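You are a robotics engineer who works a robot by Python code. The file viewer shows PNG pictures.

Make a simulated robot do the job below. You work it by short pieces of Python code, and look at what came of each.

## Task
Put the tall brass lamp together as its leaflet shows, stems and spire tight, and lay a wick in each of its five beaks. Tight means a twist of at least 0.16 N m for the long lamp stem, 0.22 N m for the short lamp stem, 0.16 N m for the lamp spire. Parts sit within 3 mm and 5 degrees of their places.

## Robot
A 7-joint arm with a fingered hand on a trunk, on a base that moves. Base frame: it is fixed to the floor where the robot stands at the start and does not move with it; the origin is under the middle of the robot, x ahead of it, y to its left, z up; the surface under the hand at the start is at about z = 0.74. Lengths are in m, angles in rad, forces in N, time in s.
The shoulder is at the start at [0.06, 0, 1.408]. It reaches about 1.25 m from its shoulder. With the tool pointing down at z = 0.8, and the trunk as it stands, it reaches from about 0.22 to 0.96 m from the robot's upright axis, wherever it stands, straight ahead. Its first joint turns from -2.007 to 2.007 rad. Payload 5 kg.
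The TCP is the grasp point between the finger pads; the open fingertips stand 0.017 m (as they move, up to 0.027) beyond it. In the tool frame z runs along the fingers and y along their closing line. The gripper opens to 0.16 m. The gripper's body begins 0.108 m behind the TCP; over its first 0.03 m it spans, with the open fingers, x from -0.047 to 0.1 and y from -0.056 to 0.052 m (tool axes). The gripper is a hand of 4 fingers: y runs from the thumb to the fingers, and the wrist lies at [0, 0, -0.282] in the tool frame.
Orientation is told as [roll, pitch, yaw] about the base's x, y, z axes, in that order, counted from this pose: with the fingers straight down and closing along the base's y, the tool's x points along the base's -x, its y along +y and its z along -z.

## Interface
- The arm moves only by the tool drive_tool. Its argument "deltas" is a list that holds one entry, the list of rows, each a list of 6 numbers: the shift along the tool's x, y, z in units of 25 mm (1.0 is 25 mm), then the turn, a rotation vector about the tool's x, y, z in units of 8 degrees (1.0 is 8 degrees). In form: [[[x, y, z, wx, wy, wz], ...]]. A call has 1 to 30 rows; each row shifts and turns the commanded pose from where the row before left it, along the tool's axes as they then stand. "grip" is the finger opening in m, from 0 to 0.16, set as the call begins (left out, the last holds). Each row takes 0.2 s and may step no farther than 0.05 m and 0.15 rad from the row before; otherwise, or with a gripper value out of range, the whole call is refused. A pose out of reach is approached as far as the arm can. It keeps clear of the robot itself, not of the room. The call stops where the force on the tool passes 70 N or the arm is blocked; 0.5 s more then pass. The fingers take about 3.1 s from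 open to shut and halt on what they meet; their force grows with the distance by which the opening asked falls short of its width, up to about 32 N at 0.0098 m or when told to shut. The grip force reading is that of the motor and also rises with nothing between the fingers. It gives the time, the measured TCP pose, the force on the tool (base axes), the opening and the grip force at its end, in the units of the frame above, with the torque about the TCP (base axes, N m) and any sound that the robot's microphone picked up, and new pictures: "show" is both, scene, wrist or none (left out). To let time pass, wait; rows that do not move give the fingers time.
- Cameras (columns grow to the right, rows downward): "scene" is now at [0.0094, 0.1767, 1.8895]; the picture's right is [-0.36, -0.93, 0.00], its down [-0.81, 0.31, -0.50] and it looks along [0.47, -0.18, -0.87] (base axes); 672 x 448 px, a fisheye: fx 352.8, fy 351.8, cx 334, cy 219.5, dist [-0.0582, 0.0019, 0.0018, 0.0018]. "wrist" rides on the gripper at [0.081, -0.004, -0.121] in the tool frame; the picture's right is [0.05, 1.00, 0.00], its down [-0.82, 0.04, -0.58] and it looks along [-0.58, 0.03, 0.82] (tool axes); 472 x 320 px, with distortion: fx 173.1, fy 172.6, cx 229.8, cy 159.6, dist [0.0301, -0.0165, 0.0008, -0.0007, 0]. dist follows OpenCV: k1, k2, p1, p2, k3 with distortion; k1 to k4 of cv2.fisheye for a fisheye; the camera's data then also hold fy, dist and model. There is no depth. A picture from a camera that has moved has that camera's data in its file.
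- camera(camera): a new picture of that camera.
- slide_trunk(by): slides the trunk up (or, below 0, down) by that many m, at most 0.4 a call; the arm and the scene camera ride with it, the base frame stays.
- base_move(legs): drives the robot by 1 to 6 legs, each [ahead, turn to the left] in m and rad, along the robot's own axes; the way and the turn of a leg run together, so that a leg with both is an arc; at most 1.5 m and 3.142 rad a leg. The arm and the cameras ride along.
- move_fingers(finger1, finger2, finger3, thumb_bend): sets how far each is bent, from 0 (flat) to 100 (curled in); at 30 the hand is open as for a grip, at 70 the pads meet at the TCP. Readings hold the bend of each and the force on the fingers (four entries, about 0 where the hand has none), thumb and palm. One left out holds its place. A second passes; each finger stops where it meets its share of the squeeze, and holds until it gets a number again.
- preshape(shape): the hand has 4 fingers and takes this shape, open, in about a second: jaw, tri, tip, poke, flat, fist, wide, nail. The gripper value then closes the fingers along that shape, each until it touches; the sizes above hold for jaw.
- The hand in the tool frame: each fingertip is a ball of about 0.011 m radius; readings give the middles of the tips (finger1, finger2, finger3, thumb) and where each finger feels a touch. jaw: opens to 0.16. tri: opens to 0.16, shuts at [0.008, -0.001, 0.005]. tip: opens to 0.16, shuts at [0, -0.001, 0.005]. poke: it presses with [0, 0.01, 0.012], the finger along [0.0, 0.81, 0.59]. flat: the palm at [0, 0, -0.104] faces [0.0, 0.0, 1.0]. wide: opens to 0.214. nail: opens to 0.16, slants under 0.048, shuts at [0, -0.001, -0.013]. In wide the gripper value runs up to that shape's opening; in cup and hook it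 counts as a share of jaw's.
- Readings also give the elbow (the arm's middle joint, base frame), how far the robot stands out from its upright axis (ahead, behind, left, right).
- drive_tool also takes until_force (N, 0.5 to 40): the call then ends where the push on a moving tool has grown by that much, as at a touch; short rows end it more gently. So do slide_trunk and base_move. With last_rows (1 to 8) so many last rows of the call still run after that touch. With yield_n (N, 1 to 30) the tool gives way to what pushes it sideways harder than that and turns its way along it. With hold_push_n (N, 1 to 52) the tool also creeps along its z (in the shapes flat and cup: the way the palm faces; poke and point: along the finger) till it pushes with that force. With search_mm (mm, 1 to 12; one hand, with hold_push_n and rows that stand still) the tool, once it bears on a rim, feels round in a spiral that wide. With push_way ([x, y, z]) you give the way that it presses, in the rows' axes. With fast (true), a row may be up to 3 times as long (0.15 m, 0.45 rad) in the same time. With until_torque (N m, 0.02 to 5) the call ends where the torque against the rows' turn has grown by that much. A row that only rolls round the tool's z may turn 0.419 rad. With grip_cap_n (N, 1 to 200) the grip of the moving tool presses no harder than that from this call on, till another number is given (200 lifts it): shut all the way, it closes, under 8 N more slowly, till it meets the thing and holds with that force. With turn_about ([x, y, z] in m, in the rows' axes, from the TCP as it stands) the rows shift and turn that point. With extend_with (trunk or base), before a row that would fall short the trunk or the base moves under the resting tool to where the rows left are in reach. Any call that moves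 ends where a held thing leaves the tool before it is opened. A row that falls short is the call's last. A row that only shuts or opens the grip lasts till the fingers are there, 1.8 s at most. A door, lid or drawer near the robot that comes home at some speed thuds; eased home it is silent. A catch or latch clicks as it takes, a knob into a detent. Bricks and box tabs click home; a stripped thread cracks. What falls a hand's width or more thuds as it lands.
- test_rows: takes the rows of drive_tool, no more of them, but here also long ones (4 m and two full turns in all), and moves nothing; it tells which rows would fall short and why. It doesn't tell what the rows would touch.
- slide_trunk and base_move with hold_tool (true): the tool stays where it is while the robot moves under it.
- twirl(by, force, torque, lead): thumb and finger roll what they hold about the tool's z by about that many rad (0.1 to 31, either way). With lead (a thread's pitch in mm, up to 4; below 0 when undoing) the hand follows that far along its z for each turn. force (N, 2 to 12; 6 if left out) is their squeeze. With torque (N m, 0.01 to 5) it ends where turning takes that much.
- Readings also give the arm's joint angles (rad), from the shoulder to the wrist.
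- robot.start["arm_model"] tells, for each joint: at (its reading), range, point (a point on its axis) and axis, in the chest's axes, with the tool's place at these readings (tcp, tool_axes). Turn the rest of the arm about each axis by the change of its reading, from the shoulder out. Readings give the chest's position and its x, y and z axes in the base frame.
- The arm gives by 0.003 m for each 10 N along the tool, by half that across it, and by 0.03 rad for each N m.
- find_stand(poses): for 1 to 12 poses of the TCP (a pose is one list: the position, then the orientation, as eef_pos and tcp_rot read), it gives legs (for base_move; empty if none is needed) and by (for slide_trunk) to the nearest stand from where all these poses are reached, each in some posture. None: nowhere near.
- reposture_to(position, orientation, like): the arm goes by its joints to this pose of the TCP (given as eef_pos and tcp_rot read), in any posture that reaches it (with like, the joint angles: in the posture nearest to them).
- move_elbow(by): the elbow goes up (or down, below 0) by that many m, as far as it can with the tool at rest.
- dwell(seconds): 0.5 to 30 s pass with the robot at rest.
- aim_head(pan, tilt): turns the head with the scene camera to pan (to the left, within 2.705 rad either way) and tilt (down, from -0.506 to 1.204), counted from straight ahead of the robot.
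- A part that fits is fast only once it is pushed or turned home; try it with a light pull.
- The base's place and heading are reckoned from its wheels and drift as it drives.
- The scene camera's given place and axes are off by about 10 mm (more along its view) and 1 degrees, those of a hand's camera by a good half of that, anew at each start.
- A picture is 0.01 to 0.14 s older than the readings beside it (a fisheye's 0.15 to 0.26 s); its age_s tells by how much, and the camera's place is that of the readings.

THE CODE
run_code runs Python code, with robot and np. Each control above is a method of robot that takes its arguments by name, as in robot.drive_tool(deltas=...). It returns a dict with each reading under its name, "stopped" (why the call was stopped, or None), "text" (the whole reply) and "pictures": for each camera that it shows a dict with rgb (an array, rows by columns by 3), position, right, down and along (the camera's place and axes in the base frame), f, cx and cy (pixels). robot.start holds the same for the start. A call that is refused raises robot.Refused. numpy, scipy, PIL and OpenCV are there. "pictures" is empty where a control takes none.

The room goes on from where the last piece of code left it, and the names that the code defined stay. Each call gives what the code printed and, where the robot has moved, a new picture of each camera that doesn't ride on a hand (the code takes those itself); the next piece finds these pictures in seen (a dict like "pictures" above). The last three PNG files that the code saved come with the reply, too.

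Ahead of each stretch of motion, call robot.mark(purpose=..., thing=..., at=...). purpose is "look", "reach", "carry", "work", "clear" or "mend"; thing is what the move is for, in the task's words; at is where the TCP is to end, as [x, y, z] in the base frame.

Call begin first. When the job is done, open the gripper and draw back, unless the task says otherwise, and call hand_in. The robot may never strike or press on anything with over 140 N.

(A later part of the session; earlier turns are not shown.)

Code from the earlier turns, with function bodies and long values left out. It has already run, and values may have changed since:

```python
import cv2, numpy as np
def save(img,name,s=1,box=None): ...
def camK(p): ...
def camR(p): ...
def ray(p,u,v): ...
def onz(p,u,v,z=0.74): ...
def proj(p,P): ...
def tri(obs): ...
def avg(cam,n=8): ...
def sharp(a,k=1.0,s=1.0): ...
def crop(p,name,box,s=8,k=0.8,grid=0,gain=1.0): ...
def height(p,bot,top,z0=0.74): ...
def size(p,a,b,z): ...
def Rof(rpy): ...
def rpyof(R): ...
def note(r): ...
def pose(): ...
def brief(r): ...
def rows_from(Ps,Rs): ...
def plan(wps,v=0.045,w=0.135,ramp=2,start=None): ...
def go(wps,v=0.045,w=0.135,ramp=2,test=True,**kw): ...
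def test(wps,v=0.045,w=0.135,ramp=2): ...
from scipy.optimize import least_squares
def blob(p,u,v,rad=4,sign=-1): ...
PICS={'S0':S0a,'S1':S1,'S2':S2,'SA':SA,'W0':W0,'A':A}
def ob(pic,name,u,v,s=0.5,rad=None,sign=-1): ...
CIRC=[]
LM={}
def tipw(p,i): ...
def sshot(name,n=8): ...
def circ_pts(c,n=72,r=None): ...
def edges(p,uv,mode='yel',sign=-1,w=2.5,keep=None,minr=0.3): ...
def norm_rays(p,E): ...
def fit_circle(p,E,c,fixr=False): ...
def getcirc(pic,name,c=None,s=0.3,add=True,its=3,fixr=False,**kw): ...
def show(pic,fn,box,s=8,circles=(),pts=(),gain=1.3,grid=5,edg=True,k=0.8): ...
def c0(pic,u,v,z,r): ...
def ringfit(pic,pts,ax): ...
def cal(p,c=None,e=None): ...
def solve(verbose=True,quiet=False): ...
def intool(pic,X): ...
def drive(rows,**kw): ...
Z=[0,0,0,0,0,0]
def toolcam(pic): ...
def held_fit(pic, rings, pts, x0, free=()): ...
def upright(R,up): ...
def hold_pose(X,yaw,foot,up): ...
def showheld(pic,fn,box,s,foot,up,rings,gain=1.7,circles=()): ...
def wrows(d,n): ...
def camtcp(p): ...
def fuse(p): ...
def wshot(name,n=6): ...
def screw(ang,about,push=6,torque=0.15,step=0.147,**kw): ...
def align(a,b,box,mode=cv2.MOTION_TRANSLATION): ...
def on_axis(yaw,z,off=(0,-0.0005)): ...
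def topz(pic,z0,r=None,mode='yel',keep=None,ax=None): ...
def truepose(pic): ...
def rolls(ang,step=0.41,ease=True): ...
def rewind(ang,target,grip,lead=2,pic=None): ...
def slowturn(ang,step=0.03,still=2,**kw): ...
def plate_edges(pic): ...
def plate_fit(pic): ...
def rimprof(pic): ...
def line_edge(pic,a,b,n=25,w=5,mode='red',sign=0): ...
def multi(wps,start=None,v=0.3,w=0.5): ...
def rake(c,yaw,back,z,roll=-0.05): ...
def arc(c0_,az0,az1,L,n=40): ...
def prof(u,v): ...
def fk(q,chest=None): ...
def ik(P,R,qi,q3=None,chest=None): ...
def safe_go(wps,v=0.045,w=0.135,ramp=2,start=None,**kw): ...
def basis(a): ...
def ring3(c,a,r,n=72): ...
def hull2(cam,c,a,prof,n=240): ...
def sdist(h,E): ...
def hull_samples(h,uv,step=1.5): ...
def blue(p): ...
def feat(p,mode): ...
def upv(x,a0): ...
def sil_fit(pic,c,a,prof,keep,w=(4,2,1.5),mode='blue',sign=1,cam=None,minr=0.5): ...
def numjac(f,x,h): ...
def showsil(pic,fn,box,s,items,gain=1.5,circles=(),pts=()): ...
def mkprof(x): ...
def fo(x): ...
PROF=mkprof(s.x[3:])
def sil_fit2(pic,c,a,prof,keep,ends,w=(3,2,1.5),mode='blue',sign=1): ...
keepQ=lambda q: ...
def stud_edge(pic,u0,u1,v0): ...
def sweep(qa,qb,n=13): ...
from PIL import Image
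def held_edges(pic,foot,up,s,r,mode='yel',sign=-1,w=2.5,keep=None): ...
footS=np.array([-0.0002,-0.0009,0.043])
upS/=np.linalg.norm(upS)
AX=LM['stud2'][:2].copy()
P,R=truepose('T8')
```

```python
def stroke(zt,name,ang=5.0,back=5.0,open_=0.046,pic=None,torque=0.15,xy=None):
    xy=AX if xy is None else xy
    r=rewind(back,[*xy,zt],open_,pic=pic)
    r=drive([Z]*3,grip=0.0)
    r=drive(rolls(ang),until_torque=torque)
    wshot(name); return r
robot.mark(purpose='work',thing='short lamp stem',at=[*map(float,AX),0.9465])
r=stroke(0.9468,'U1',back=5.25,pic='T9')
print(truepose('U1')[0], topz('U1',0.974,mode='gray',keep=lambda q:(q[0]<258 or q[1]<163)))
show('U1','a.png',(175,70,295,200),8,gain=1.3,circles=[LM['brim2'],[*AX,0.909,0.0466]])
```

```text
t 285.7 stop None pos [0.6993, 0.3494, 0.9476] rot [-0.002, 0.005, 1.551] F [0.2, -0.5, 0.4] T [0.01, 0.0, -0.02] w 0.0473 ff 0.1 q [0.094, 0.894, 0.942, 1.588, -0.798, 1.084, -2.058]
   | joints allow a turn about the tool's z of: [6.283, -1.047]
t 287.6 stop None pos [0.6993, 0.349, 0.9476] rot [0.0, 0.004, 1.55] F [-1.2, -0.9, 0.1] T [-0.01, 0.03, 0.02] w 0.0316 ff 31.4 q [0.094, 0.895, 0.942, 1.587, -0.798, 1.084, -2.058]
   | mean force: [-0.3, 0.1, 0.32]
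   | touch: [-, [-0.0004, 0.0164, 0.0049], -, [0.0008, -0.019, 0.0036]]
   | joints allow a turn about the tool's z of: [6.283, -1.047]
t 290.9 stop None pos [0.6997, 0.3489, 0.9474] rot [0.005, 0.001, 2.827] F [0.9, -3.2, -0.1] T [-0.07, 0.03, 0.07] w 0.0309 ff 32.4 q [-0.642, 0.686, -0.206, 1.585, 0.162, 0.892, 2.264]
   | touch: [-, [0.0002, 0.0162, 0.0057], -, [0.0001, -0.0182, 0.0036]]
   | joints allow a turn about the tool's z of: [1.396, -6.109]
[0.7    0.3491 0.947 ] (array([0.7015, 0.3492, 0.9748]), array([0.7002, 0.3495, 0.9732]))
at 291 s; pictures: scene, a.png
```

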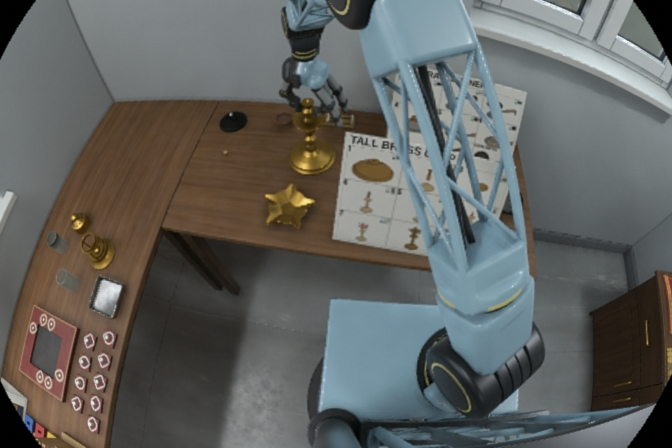

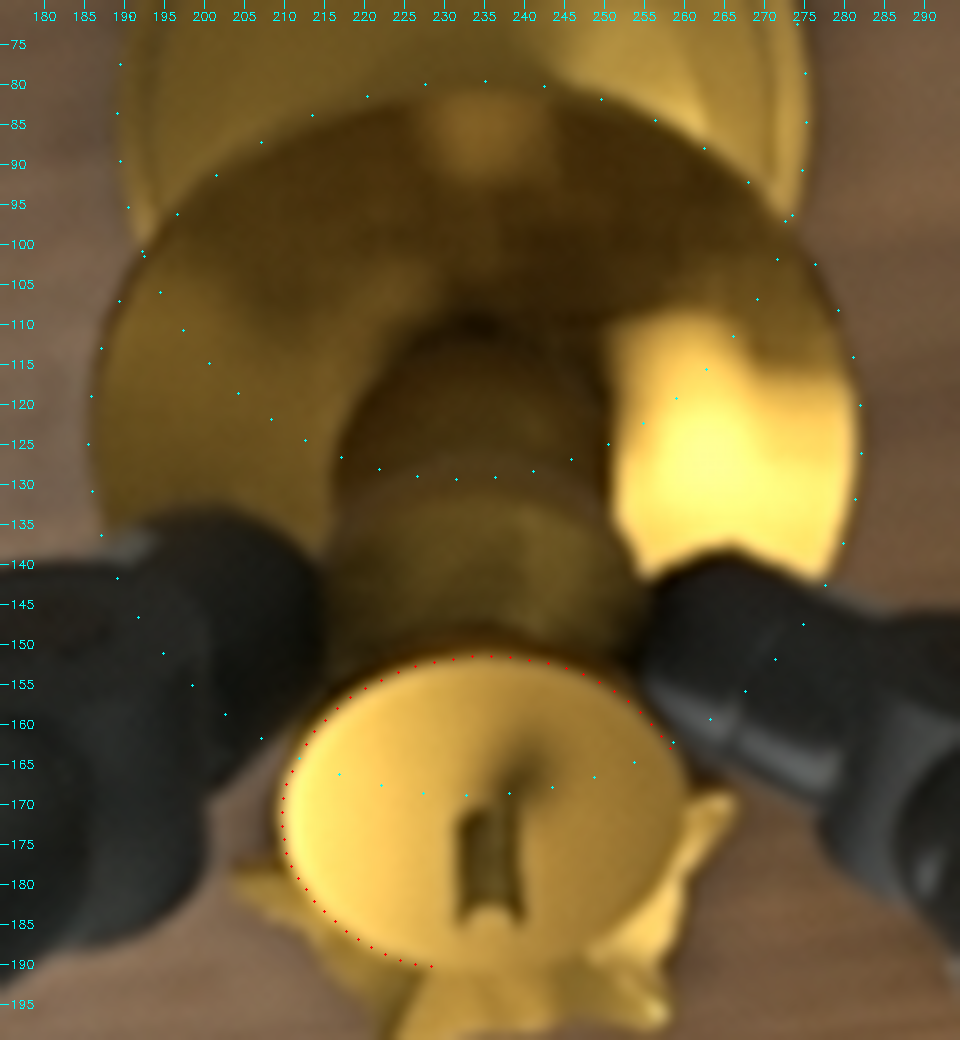

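```python
zt=0.9458
for k in range(2,5):
    last='U%d'%(k-1)
    r=stroke(zt,'U%d'%k,pic=last); zt-=0.0011
    print(truepose('U%d'%k)[0], topz('U%d'%k,0.973,mode='gray',keep=lambda q:(q[0]<258 or q[1]<163)))
    if r['stopped']: break
show('U%d'%k,'a.png',(175,70,295,200),8,gain=1.3,circles=[LM['brim2'],[*AX,0.909,0.0466]])
```

```text
t 295.8 stop None pos [0.6998, 0.3493, 0.9477] rot [0.001, -0.001, 1.555] F [-0.2, 0.0, 0.8] T [-0.02, 0.03, 0.02] w 0.0463 ff 0.1 q [0.093, 0.894, 0.937, 1.585, -0.792, 1.082, -2.066]
   | joints allow a turn about the tool's z of: [6.283, -1.047]
t 297.7 stop None pos [0.7008, 0.3498, 0.9455] rot [0.003, 0.002, 1.552] F [2.6, 0.0, -0.1] T [0.01, 0.08, 0.01] w 0.0297 ff 31.8 q [0.093, 0.895, 0.935, 1.583, -0.791, 1.082, -2.065]
   | mean force: [0.87, -0.04, 0.08]
   | touch: [-, [0.0001, 0.0181, 0.0056], -, [0.001, -0.0171, 0.0044]]
   | joints allow a turn about the tool's z of: [6.283, -1.047]
t 301.2 stop None pos [0.6996, 0.3493, 0.945] rot [0.0, -0.002, 2.83] F [-0.5, -0.6, 0.3] T [-0.06, -0.01, 0.04] w 0.0297 ff 32.1 q [-0.644, 0.688, -0.211, 1.585, 0.175, 0.888, 2.253]
   | touch: [-, [-0.0006, 0.0181, 0.0059], -, [0.0011, -0.0163, 0.0036]]
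   | joints allow a turn about the tool's z of: [1.396, -6.109]
[0.6994 0.3497 0.9453] (array([0.7004, 0.3492, 0.9735]), array([0.7002, 0.3492, 0.9732]))
t 306.0 stop None pos [0.7025, 0.3478, 0.9468] rot [-0.005, -0.003, 1.555] F [-0.6, 0.1, 0.3] T [0.0, -0.02, -0.02] w 0.045 ff 0.1 q [0.098, 0.895, 0.939, 1.588, -0.798, 1.075, -2.066]
   | joints allow a turn about the tool's z of: [6.283, -1.047]
t 307.9 stop None pos [0.7009, 0.3484, 0.9448] rot [0.0, -0.004, 1.551] F [-0.9, -1.0, -0.3] T [0.04, 0.11, 0.04] w 0.0289 ff 31.5 q [0.096, 0.897, 0.939, 1.587, -0.796, 1.077, -2.065]
   | mean force: [-0.69, 0.15, 0.15]
   | touch: [-, [-0.0009, 0.0185, 0.007], -, [0.0014, -0.0166, 0.0038]]
   | joints allow a turn about the tool's z of: [6.283, -1.047]
t 311.3 stop None pos [0.7018, 0.3481, 0.9448] rot [-0.001, -0.002, 2.828] F [-1.7, 2.1, -0.2] T [-0.03, 0.02, 0.03] w 0.0293 ff 32.2 q [-0.646, 0.688, -0.215, 1.585, 0.18, 0.887, 2.248]
   | touch: [-, [0.0003, 0.0182, 0.0061], -, [0.0012, -0.0168, 0.0039]]
   | joints allow a turn about the tool's z of: [1.396, -6.109]
[0.7007 0.3491 0.9451] (array([0.7014, 0.3486, 0.9726]), array([0.7001, 0.3489, 0.971 ]))
t 316.2 stop None pos [0.7014, 0.3484, 0.9439] rot [-0.004, 0.0, 1.554] F [-0.3, 0.4, -0.2] T [-0.01, 0.01, -0.01] w 0.0468 ff 0.1 q [0.098, 0.902, 0.946, 1.588, -0.81, 1.08, -2.056]
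   | joints allow a turn about the tool's z of: [6.283, -1.047]
t 318.1 stop None pos [0.7007, 0.3482, 0.9435] rot [0.0, 0.0, 1.55] F [0.3, -0.6, 0.1] T [0.01, 0.11, 0.03] w 0.0314 ff 31.6 q [0.096, 0.904, 0.944, 1.588, -0.808, 1.08, -2.053]
   | mean force: [0.13, -0.05, -0.05]
   | touch: [-, [-0.0014, 0.0177, 0.0058], -, [0.0006, -0.0179, 0.0042]]
   | joints allow a turn about the tool's z of: [6.283, -1.047]
t 321.9 stop stopped in row 14: the torque grew by the amount asked; the commanded pose is now the measured one pos [0.7002, 0.3494, 0.9434] rot [0.003, 0.001, 2.848] F [-0.6, -0.8, 0.7] T [-0.05, 0.04, 0.14] w 0.0313 ff 31.8 q [-0.635, 0.689, -0.195, 1.587, 0.157, 0.883, 2.246]
   | touch: [-, [-0.0009, 0.0177, 0.0057], -, [0.0015, -0.0171, 0.0035]]
   | joints allow a turn about the tool's z of: [1.396, -6.109]
   | stopped in row 14: the torque grew by the amount asked; the commanded pose is now the measured one
[0.7002 0.3495 0.9434] (array([0.7014, 0.3489, 0.9721]), array([0.7002, 0.3491, 0.9706]))
at 322 s; pictures: scene, a.png
```

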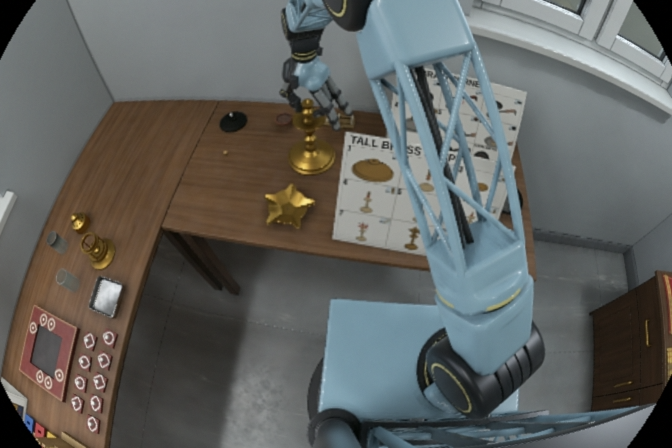

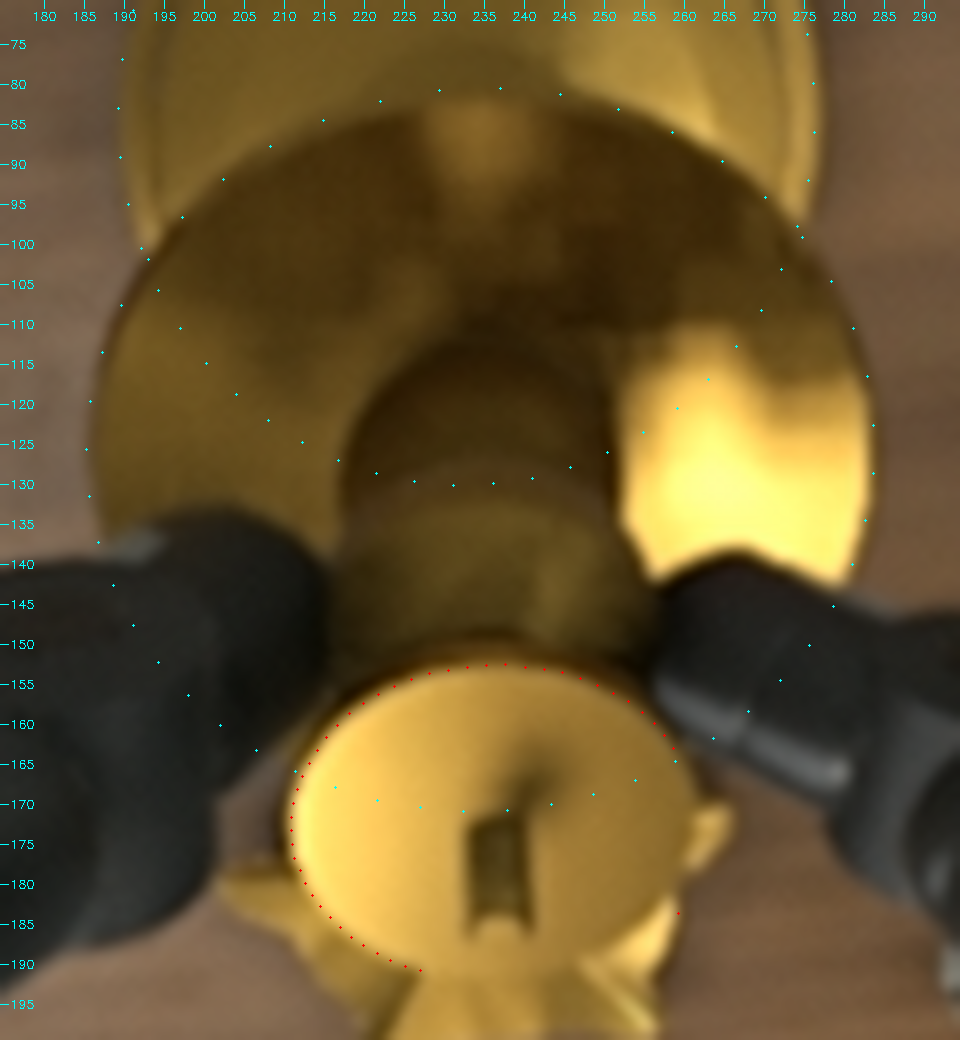

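```python
r=slowturn(0.6,step=0.03,still=0,until_torque=0.13)
```

```text
t 322.9 stop stopped in row 3: the torque grew by the amount asked; the commanded pose is now the measured one pos [0.7002, 0.3495, 0.9433] rot [0.005, 0.001, 2.819] F [-0.8, -1.8, -0.7] T [0.0, -0.01, 0.07] w 0.0313 ff 31.9 q [-0.642, 0.691, -0.204, 1.583, 0.162, 0.887, 2.272]
   | touch: [-, [-0.0018, 0.018, 0.0064], -, [0.0011, -0.0163, 0.0039]]
   | joints allow a turn about the tool's z of: [1.222, -6.109]
   | stopped in row 3: the torque grew by the amount asked; the commanded pose is now the measured one
at 323 s; pictures: scene
```

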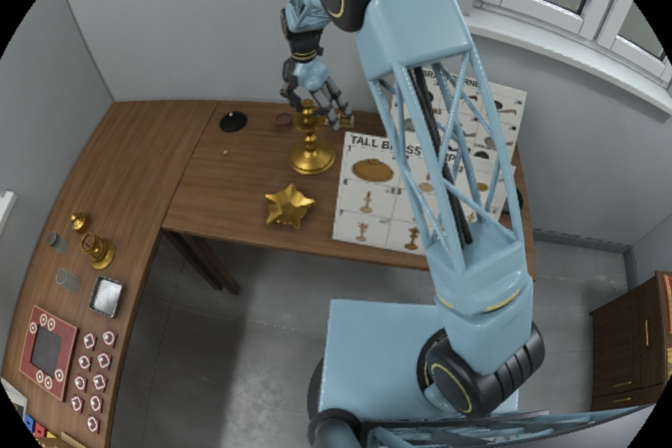

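```python
def tighten(target,step=0.03,nmax=8):
    for k in range(nmax):
        r=note(robot.drive_tool(deltas=[[[0,0,0,0,0,float(step/np.radians(8))],[0]*6,[0]*6]]))
        print(r['time_s'],r['tcp_rot'],r['joint angles'][6],'T',r['ft_torque'],'F',r['ft_force'],r['width'],[l for l in r['text'].split('\n') if 'sound' in l or 'touch' in l])
        if r['ft_torque'][2]>=target: break
    return r
r=tighten(0.27,step=0.025,nmax=6)
```

```text
323.6 [0.005, 0.001, 2.799] 2.29 T [0.01, 0.0, 0.31] F [-0.5, -1.8, 0.7] 0.0313 ['touch: [-, [-0.0006, 0.0182, 0.0065], -, [0.0011, -0.0177, 0.0036]]']
at 324 s; pictures: scene
```

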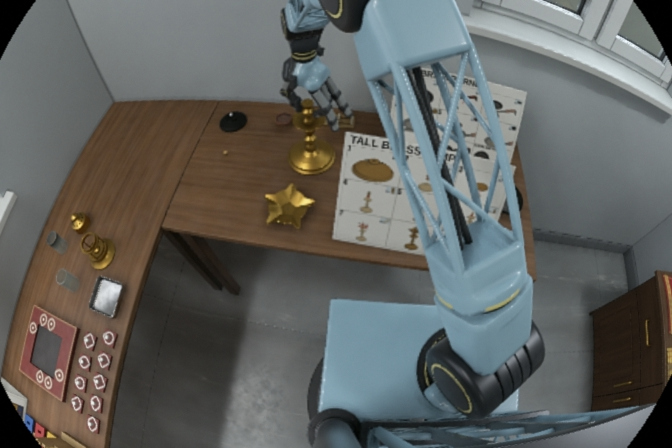

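```python
for k in range(2):
    r=note(robot.dwell(seconds=0.5)); print(r['ft_torque'],r['ft_force'],r['tcp_rot'])
wshot('U5'); sshot('SU5',10)
show('SU5','a.png',(255,175,325,240),s=14,gain=1.3,grid=5)
print([k for k in PICS if PICS[k]['model']!='fisheye' and 0<proj(cal(PICS[k]),LM['shole'])[0][0]<472 and 0<proj(cal(PICS[k]),LM['shole'])[0][1]<320])
```

```text
[0.01, -0.01, 0.27] [-1.0, -1.2, 0.9] [0.005, 0.001, 2.799]
[0.03, -0.01, 0.31] [-0.7, -0.7, 1.3] [0.005, 0.001, 2.799]
['A', 'F1', 'G1', 'G2', 'G3', 'H1', 'H2', 'H3', 'I1', 'I2', 'J0', 'J1', 'J2', 'J2b', 'J3', 'J4', 'J5', 'J6', 'L2', 'M1', 'N1', 'N2', 'N3', 'N4', 'Q1', 'T1', 'T2', 'T3', 'T4', 'T5', 'T6', 'T7', 'T8', 'T9', 'U1', 'U2', 'U3', 'U4', 'U5']
at 325 s; pictures: scene, a.png
```

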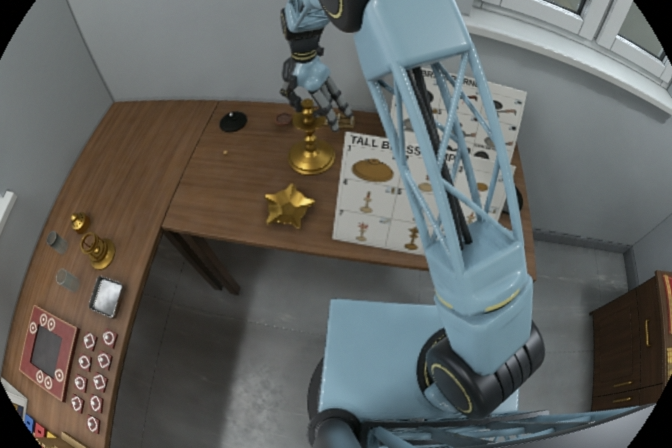

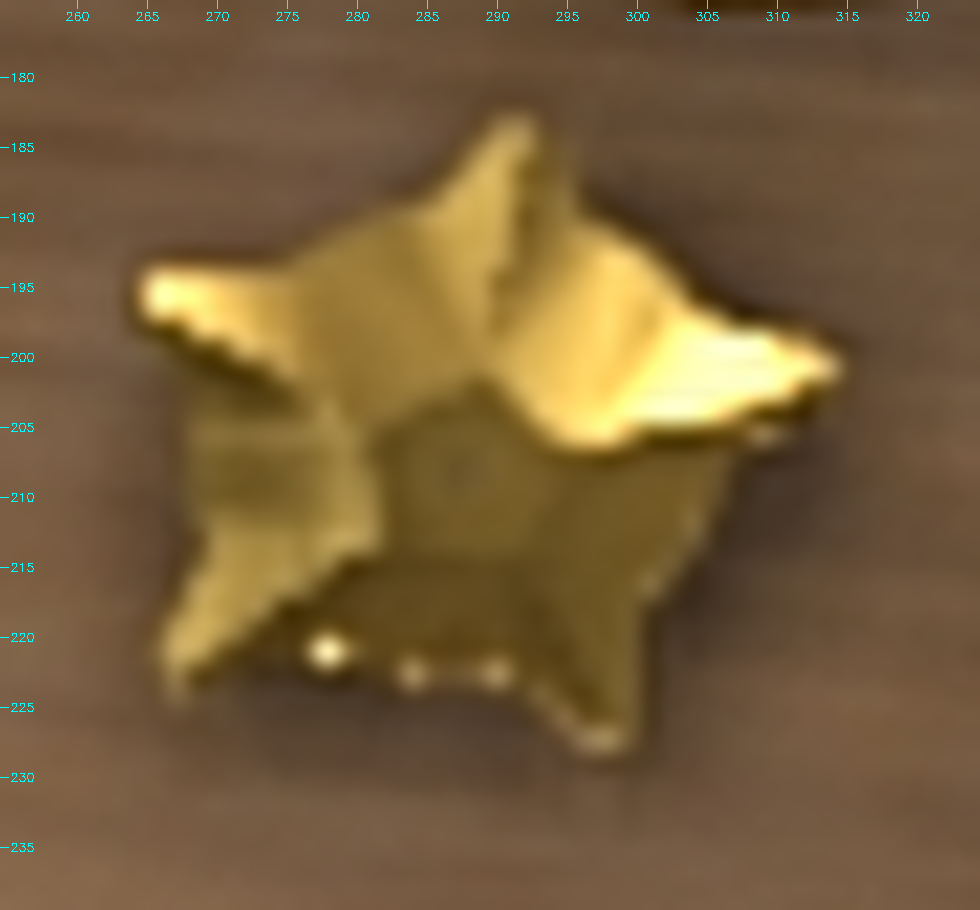

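```python
names=['A','F1','G1','G2','H1','H2','I1','J0','J1','J2','J3','J5','L2','M1','N1','N3','Q1','T5','U1','U4']
tiles=[]
for k in names:
    p=cal(PICS[k]); u,v=proj(p,LM['shole']+[0,0,0.012])[0]; d=np.linalg.norm(p['position']-LM['shole']); h=int(max(30,0.11/d*173*1.2))
    im=np.clip(p['f32']*1.6,0,255).astype(np.uint8); M=np.float32([[1,0,-(u-h)],[0,1,-(v-h)]]); t=cv2.resize(cv2.warpAffine(im,M,(2*h,2*h)),(280,280),interpolation=cv2.INTER_CUBIC)
    cv2.putText(t,k+' %.2f'%d,(5,15),0,0.5,(0,255,255)); tiles.append(t)
Image.fromarray(np.vstack([np.hstack(tiles[i:i+5]) for i in range(0,20,5)])).save('a.png')
```

```text
at 325 s; pictures: a.png
```

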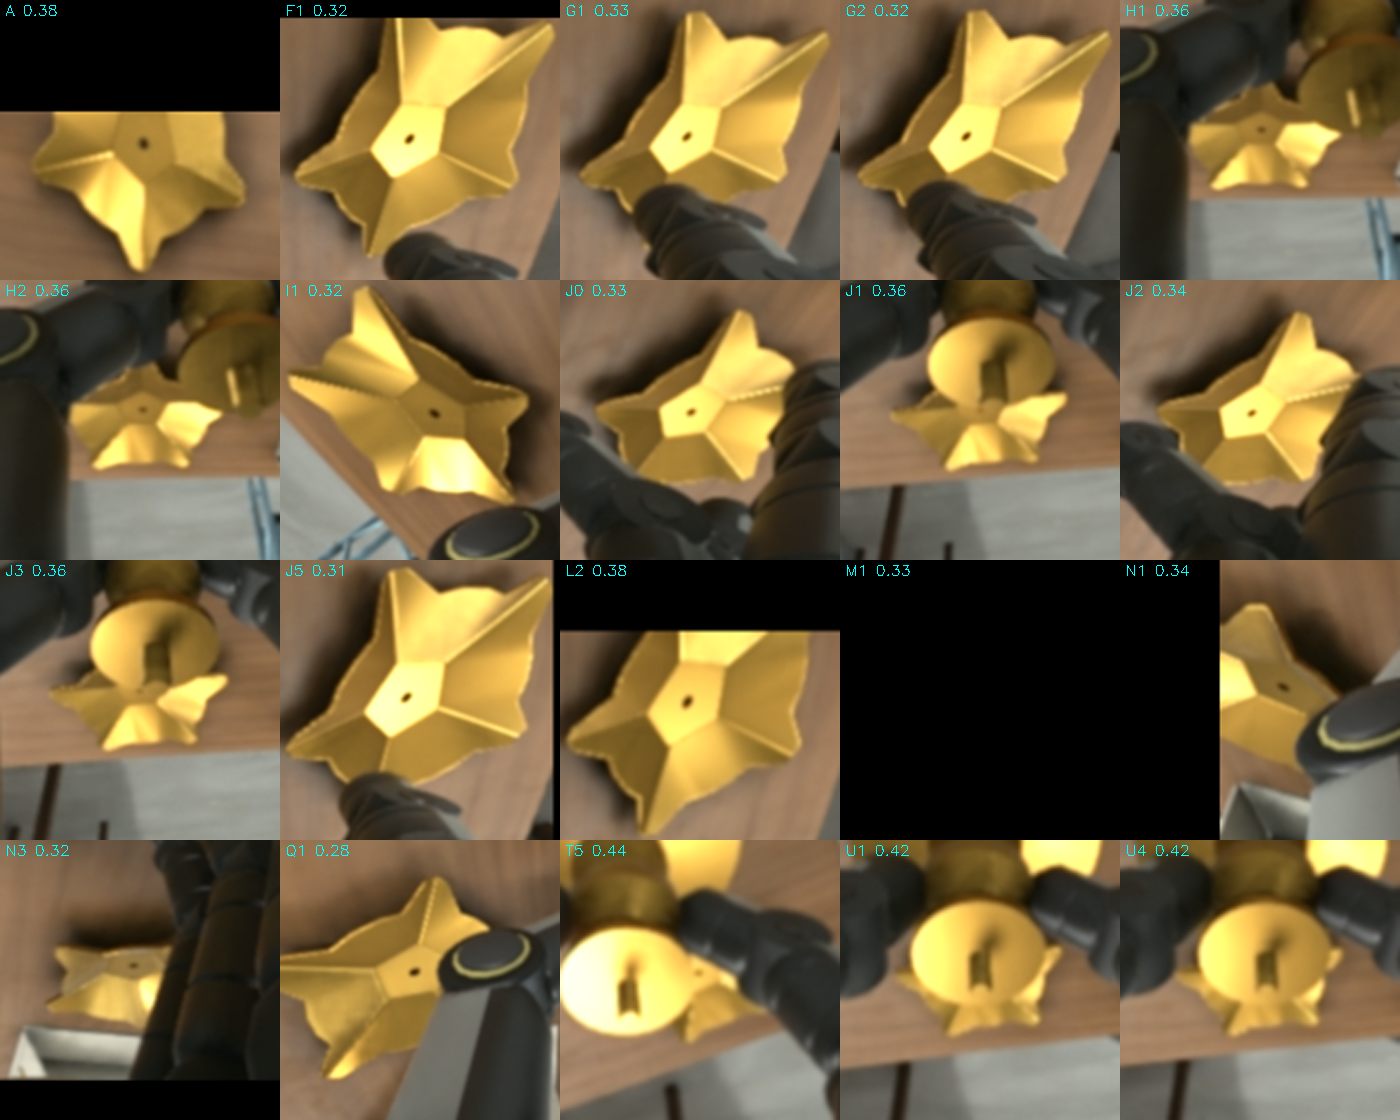

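```python
def boxof(k,X,rad):
    p=cal(PICS[k]); uv=proj(p,np.r_[circ_pts([*X[:2],X[2]+0.03,rad],24),circ_pts([*X,0.03],12)]); lo=np.maximum(uv.min(0)-4,0).astype(int); hi=np.minimum(uv.max(0)+4,[472,320]).astype(int); return (lo[0],lo[1],hi[0],hi[1])
for k,fn in zip(['F1','I1','J0'],['a.png','b.png','c.png']):
    b=boxof(k,LM['shole'],0.085); print(k,b,cal(PICS[k])['position']); show(k,fn,b,s=7,gain=1.5,grid=10,edg=False,pts=[LM['shole']],k=1.0)
```

```text
F1 (np.int64(301), np.int64(0), np.int64(465), np.int64(134)) [0.6572 0.3138 1.0088]
I1 (np.int64(0), np.int64(38), np.int64(143), np.int64(181)) [0.7149 0.4233 0.974 ]
J0 (np.int64(308), np.int64(91), np.int64(456), np.int64(205)) [0.7111 0.2737 0.9735]
at 325 s; pictures: a.png, b.png, c.png
```

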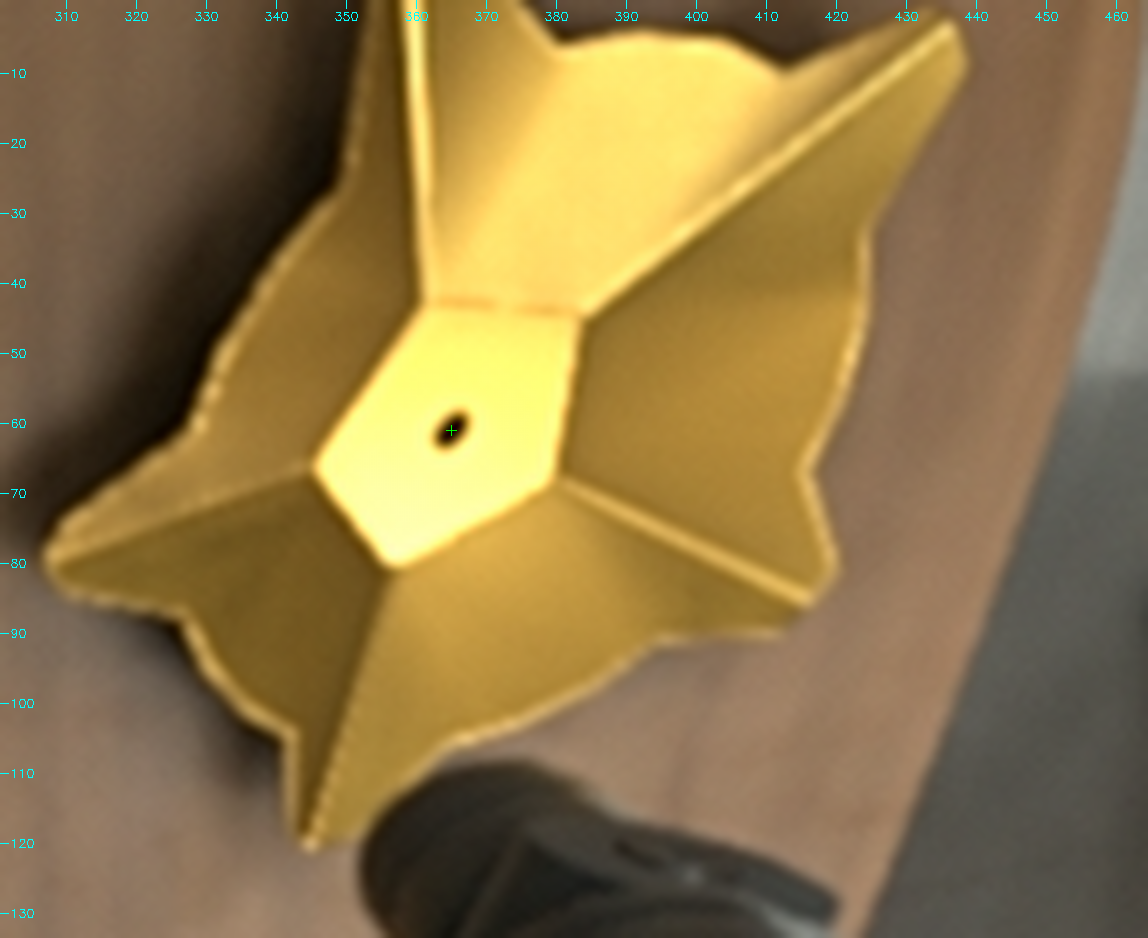

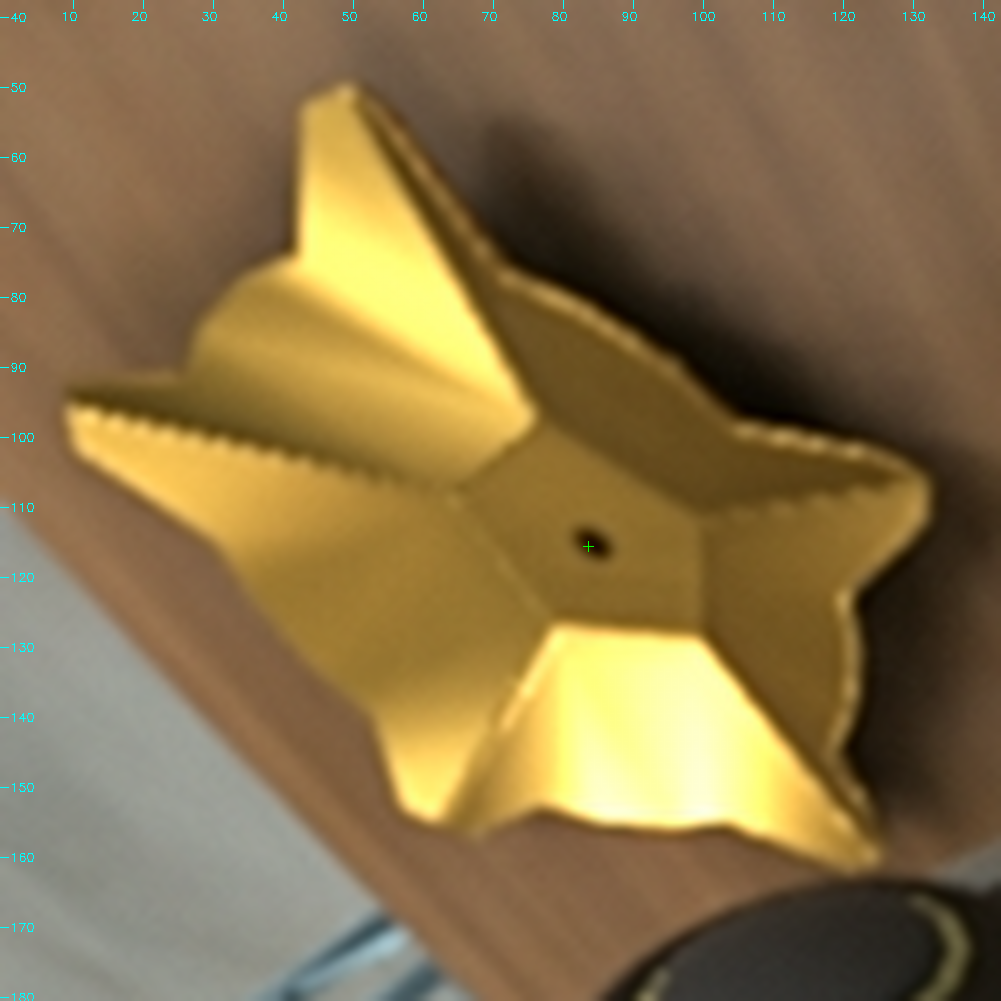

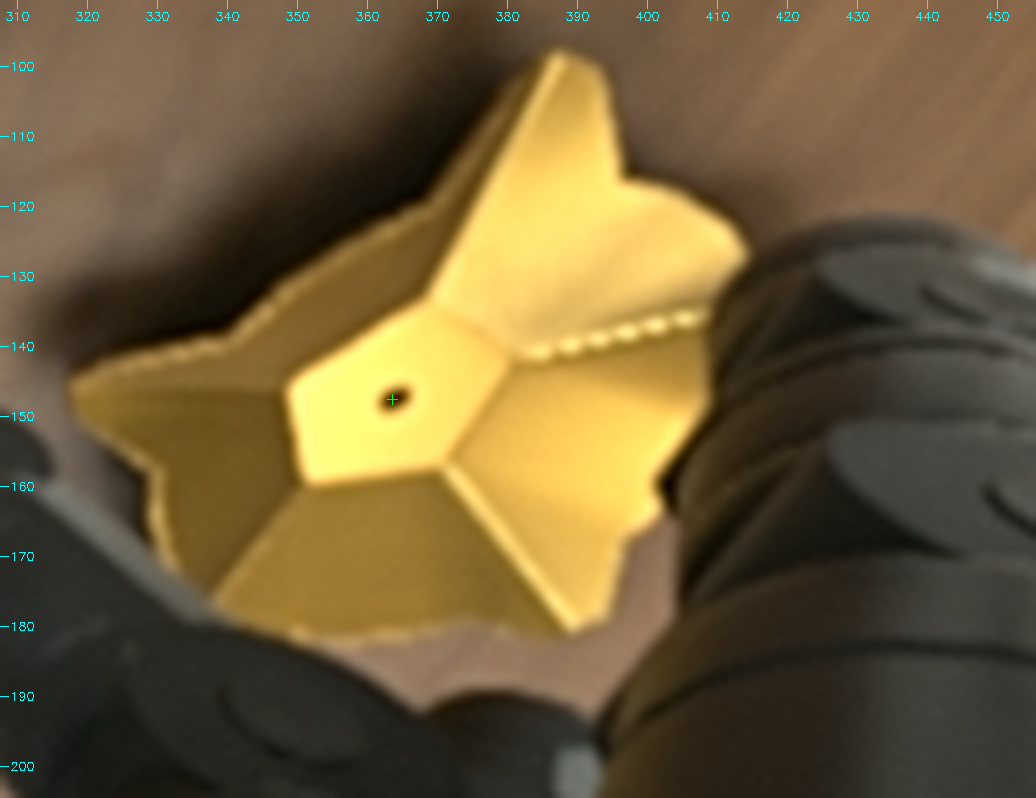

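```python
SOBS={'F1':dict(f=[(361,42.5),(383.5,45),(380,68),(357,80.5),(345.5,66)],t=[(436,3.5),(416.5,85.5),(344.5,120.5),(307,79)],n=[(380,7),(412.5,10),(424,33),(415,67),(394,91),(364,106),(342,104.5),(327,87.5),(328.5,61),(349,27)],h=[(365,61)]),
'I1':dict(f=[(76.5,97),(100,111),(99.5,128.5),(79.5,127),(64.5,107.5)],t=[(49.5,50),(131.5,106),(125,160),(62.5,155),(9.5,95.5)],n=[(42.5,74.5),(72,77),(105,98.5),(120,123),(119,145),(103,155.5),(77,153),(53,140),(31,115),(26.5,91)],h=[(84.3,115.3)]),
'J0':dict(f=[(369,133),(381,141.5),(371,156.5),(351.5,160),(349,145.5)],t=[(387.5,98),(389.5,180.5),(317.5,146)],n=[(396.5,116),(369,119.5),(340,139.5),(329.5,158)],h=[(364,147.5)]),
'SU5':dict(f=[(289,201.3),(281,206),(281.5,214)],t=[(291.5,183),(314.3,201),(298,228),(267,224),(265,195)],n=[(286,189),(295.5,189),(304,197),(307,207),(300.5,217.5),(292,223.5),(269.5,213),(275,193.5)],h=[])}
def starpts(x):
    cx,cy,ph,rf,zf,rt,zt,rn,zn,al=x[:10]; a=ph+np.arange(5)*2*np.pi/5
    P=lambda r,z,a:np.c_[cx+r*np.cos(a),cy+r*np.sin(a),np.full(len(a),z)]
    return dict(f=P(rf,zf,a),t=P(rt,zt,a),n=P(rn,zn,np.r_[a+al,a-al]),h=np.array([[cx,cy,zf]]))
def sres(x):
    M=starpts(x); out=[]
    for i,(k,o) in enumerate(SOBS.items()):
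        p=cal(PICS[k]); sh=x[10+2*i:12+2*i]; out.append(sh/0.7*0.5)
        for n,uv in o.items():
            if not uv: continue
            q=proj(p,M[n])+sh
            for e in uv: d=q-e; out.append(d[np.argmin((d**2).sum(1))])
    return np.concatenate(out)
s=least_squares(sres,np.r_[0.4995,0.3896,-0.05,0.027,0.744,0.08,0.77,0.055,0.768,0.3,np.zeros(8)],x_scale=np.r_[[.001]*2,.01,[.001]*6,.01,[1]*8],loss='soft_l1')
print(s.x,np.sqrt((s.fun**2).mean())); STAR=s.x[:10].copy(); print(np.degrees(STAR[2]+np.arange(5)*2*np.pi/5))
for k,fn in zip(['F1','I1'],['a.png','b.png']):
    show(k,fn,boxof(k,LM['shole'],0.085),s=7,gain=1.5,grid=10,edg=False,pts=np.vstack(list(starpts(STAR).values())),k=1.0)
```

```text
[ 0.4993  0.3892 -0.0422  0.0239  0.7435  0.0773  0.7562  0.0555  0.7593  0.292   0.3057  0.7654  0.2449 -0.5914  0.4597  0.6165  0.0166 -0.4946] 0.5395536669383173
[ -2.4187  69.5813 141.5813 213.5813 285.5813]
at 325 s; pictures: a.png, b.png
```

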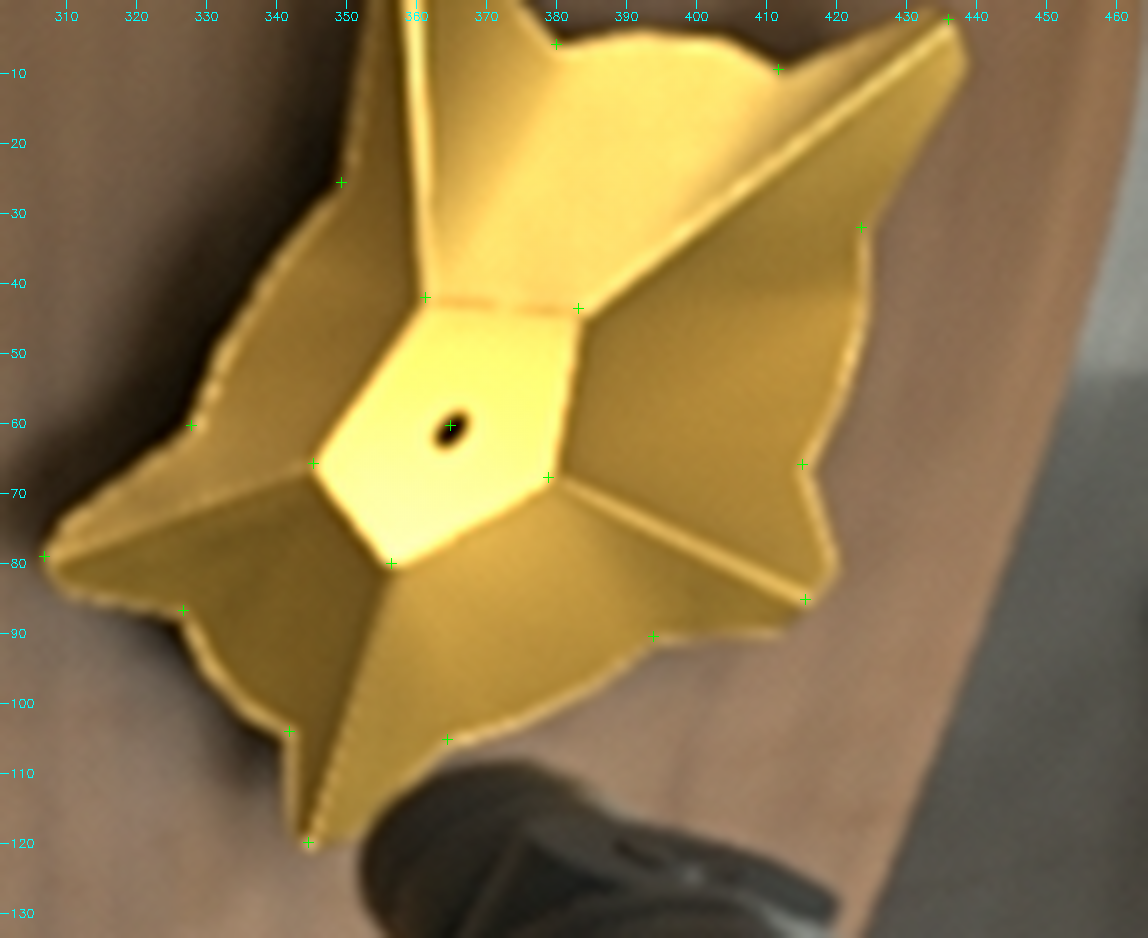

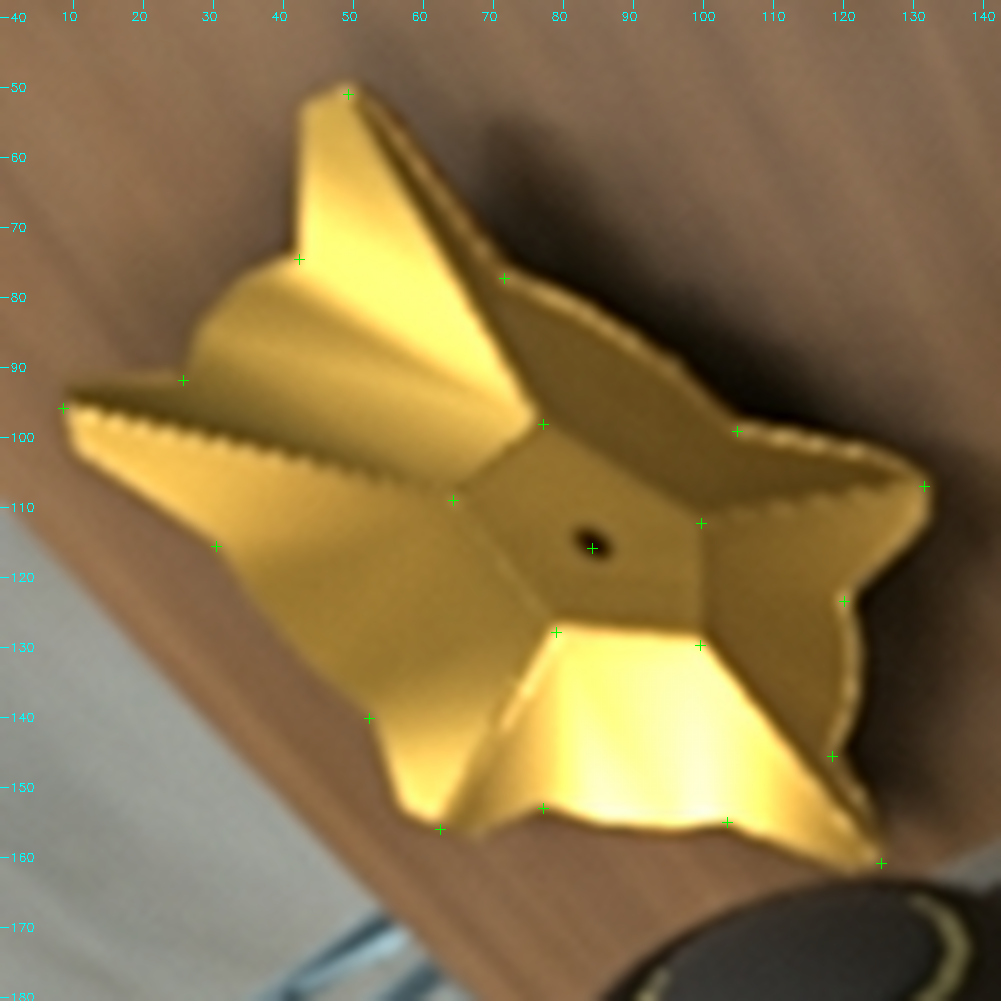

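```python
print(PROF); print(LM['prim'],LM['phole'])
for k in ['K1','K2','K3','K4','L1','K5','K6','K7','K8','L2']:
    q=PICS[k]; r=q['r']
    print(k,r['time_s'],r['eef_pos'],r['tcp_rot'],'w',r['width'],'ff',r['finger_force'],r['finger forces'],'F',r['ft_force'],r['shape'],'tips',r['fingertips'],[l for l in r['text'].split('\n') if 'touch' in l])
ims=[np.clip(PICS[k]['f32']*1.6,0,255).astype(np.uint8) for k in ['K2','K3','K4','K5','K6','K7']]
Image.fromarray(np.vstack([np.hstack(ims[:3]),np.hstack(ims[3:])])).save('a.png')
```

```text
[[0.021  0.    ]
 [0.0243 0.0011]
 [0.0467 0.0124]
 [0.0456 0.0154]]
[0.714  0.5122 0.7524 0.0466] [0.7139 0.5121 0.7441]
K1 146.3 [0.714, 0.5118, 0.7924] [-0.006, 0.002, 1.207] w 0.1251 ff 0.0 [0.0, 0.0, 0.0, 0.1, 0.0, 0.0] F [-0.2, 0.0, -0.5] jaw tips [[0.0294, 0.0722, 0.0069], [-0.0004, 0.0736, 0.007], [-0.029, 0.0717, 0.0075], [-0.0002, -0.0752, 0.004]] []
K2 149.8 [0.7141, 0.51, 0.7579] [0.004, -0.005, 1.199] w 0.1154 ff 0.0 [2.1, 0.2, 0.7, 0.0, 0.0, 0.0] F [-0.1, -0.4, 2.5] jaw tips [[0.0295, 0.0682, 0.0071], [0.0001, 0.0681, 0.0069], [-0.0308, 0.0684, 0.0066], [-0.0002, -0.0699, 0.0052]] ['touch: [[0.0332, 0.0715, 0.0181], -, [-0.027, 0.073, 0.018], -]']
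K3 151.5 [0.7146, 0.513, 0.7583] [0.002, -0.007, 1.199] w 0.088 ff 0.0 [0.4, 0.2, 0.3, 0.0, 0.6, 0.1] F [1.2, -0.8, 1.0] jaw tips [[0.0295, 0.0492, 0.0063], [0.0001, 0.0558, 0.0063], [-0.0301, 0.0516, 0.0069], [0.0004, -0.0576, 0.005]] ['touch: [[0.0358, 0.0503, 0.0187], -, [-0.0244, 0.0531, 0.0192], [-0.0016, -0.0459, 0.0064]]']
K4 152.7 [0.7151, 0.5112, 0.7594] [0.0, -0.005, 1.199] w 0.0799 ff 11.8 [3.9, 3.5, 3.6, 0.0, 10.3, 0.1] F [0.1, 1.0, 0.0] jaw tips [[0.0302, 0.045, 0.0054], [0.0007, 0.0544, 0.0063], [-0.03, 0.0432, 0.0068], [0.0001, -0.0557, 0.0038]] ['touch: [[0.0268, 0.0388, 0.0068], [0.0005, 0.0442, 0.0069], [-0.0255, 0.0359, 0.008], [-0.0003, -0.0457, 0.0064]]']
L1 153.7 [0.715, 0.5121, 0.7864] [0.0, -0.007, 1.198] w 0.0495 ff 0.1 [0.1, 0.0, 0.0, 0.0, 0.0, 0.1] F [0.1, 0.6, -1.5] jaw tips [[0.0301, 0.0305, 0.0066], [0.0001, 0.0401, 0.0063], [-0.0297, 0.0297, 0.0057], [0.0002, -0.0386, 0.0034]] []
K5 164.4 [0.7196, 0.5111, 0.7578] [0.015, -0.005, 1.2] w 0.082 ff 14.5 [2.9, 1.6, 3.3, 0.1, 5.2, 0.1] F [-0.9, 0.6, 7.4] jaw tips [[0.0295, 0.0469, 0.0063], [-0.0001, 0.0542, 0.0056], [-0.0304, 0.0451, 0.006], [0.0, -0.0572, 0.0041]] ['touch: [[0.0298, 0.0434, 0.0147], [0.0014, 0.0449, 0.0069], [-0.028, 0.0429, 0.0154], [0.0014, -0.0562, 0.0121]]']
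K6 166.0 [0.7195, 0.5102, 0.7673] [0.012, -0.002, 1.201] w 0.0796 ff 14.4 [4.4, 4.6, 4.2, 0.0, 12.6, 0.0] F [0.7, -0.4, -2.3] jaw tips [[0.0292, 0.0463, 0.0066], [-0.0011, 0.0538, 0.0066], [-0.0301, 0.0431, 0.0057], [-0.0005, -0.0563, 0.0039]] ['touch: [[0.0262, 0.0384, 0.0064], [0.0008, 0.0453, 0.0079], [-0.0247, 0.0353, 0.008], [-0.001, -0.0459, 0.0064]]']
K7 166.0 [0.7195, 0.5102, 0.7673] [0.012, -0.002, 1.201] w 0.0796 ff 14.4 [4.4, 4.6, 4.2, 0.0, 12.6, 0.0] F [0.7, -0.4, -2.3] jaw tips [[0.0292, 0.0463, 0.0066], [-0.0011, 0.0538, 0.0066], [-0.0301, 0.0431, 0.0057], [-0.0005, -0.0563, 0.0039]] ['touch: [[0.0262, 0.0384, 0.0064], [0.0008, 0.0453, 0.0079], [-0.0247, 0.0353, 0.008], [-0.001, -0.0459, 0.0064]]']
K8 168.0 [0.7217, 0.5104, 0.781] [0.011, -0.002, 1.201] w 0.0796 ff 13.8 [4.3, 4.6, 4.1, 0.0, 12.6, 0.0] F [0.5, -0.8, -2.4] jaw tips [[0.0295, 0.0452, 0.0065], [-0.0011, 0.0538, 0.0066], [-0.0301, 0.0431, 0.0057], [-0.0005, -0.0563, 0.0039]] ['touch: [[0.0278, 0.0378, 0.0068], [0.0012, 0.0449, 0.0073], [-0.0249, 0.0359, 0.0067], [-0.0001, -0.046, 0.0056]]']
L2 171.8 [0.7212, 0.4079, 0.942] [0.011, -0.002, 1.201] w 0.0489 ff 0.0 [0.0, 0.1, 0.1, 0.1, 0.0, 0.1] F [-0.7, -0.2, -0.9] jaw tips [[0.0303, 0.0329, 0.0056], [-0.0002, 0.0393, 0.0057], [-0.0299, 0.0309, 0.0062], [0.0008, -0.037, 0.0034]] []
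at 325 s; pictures: a.png
```

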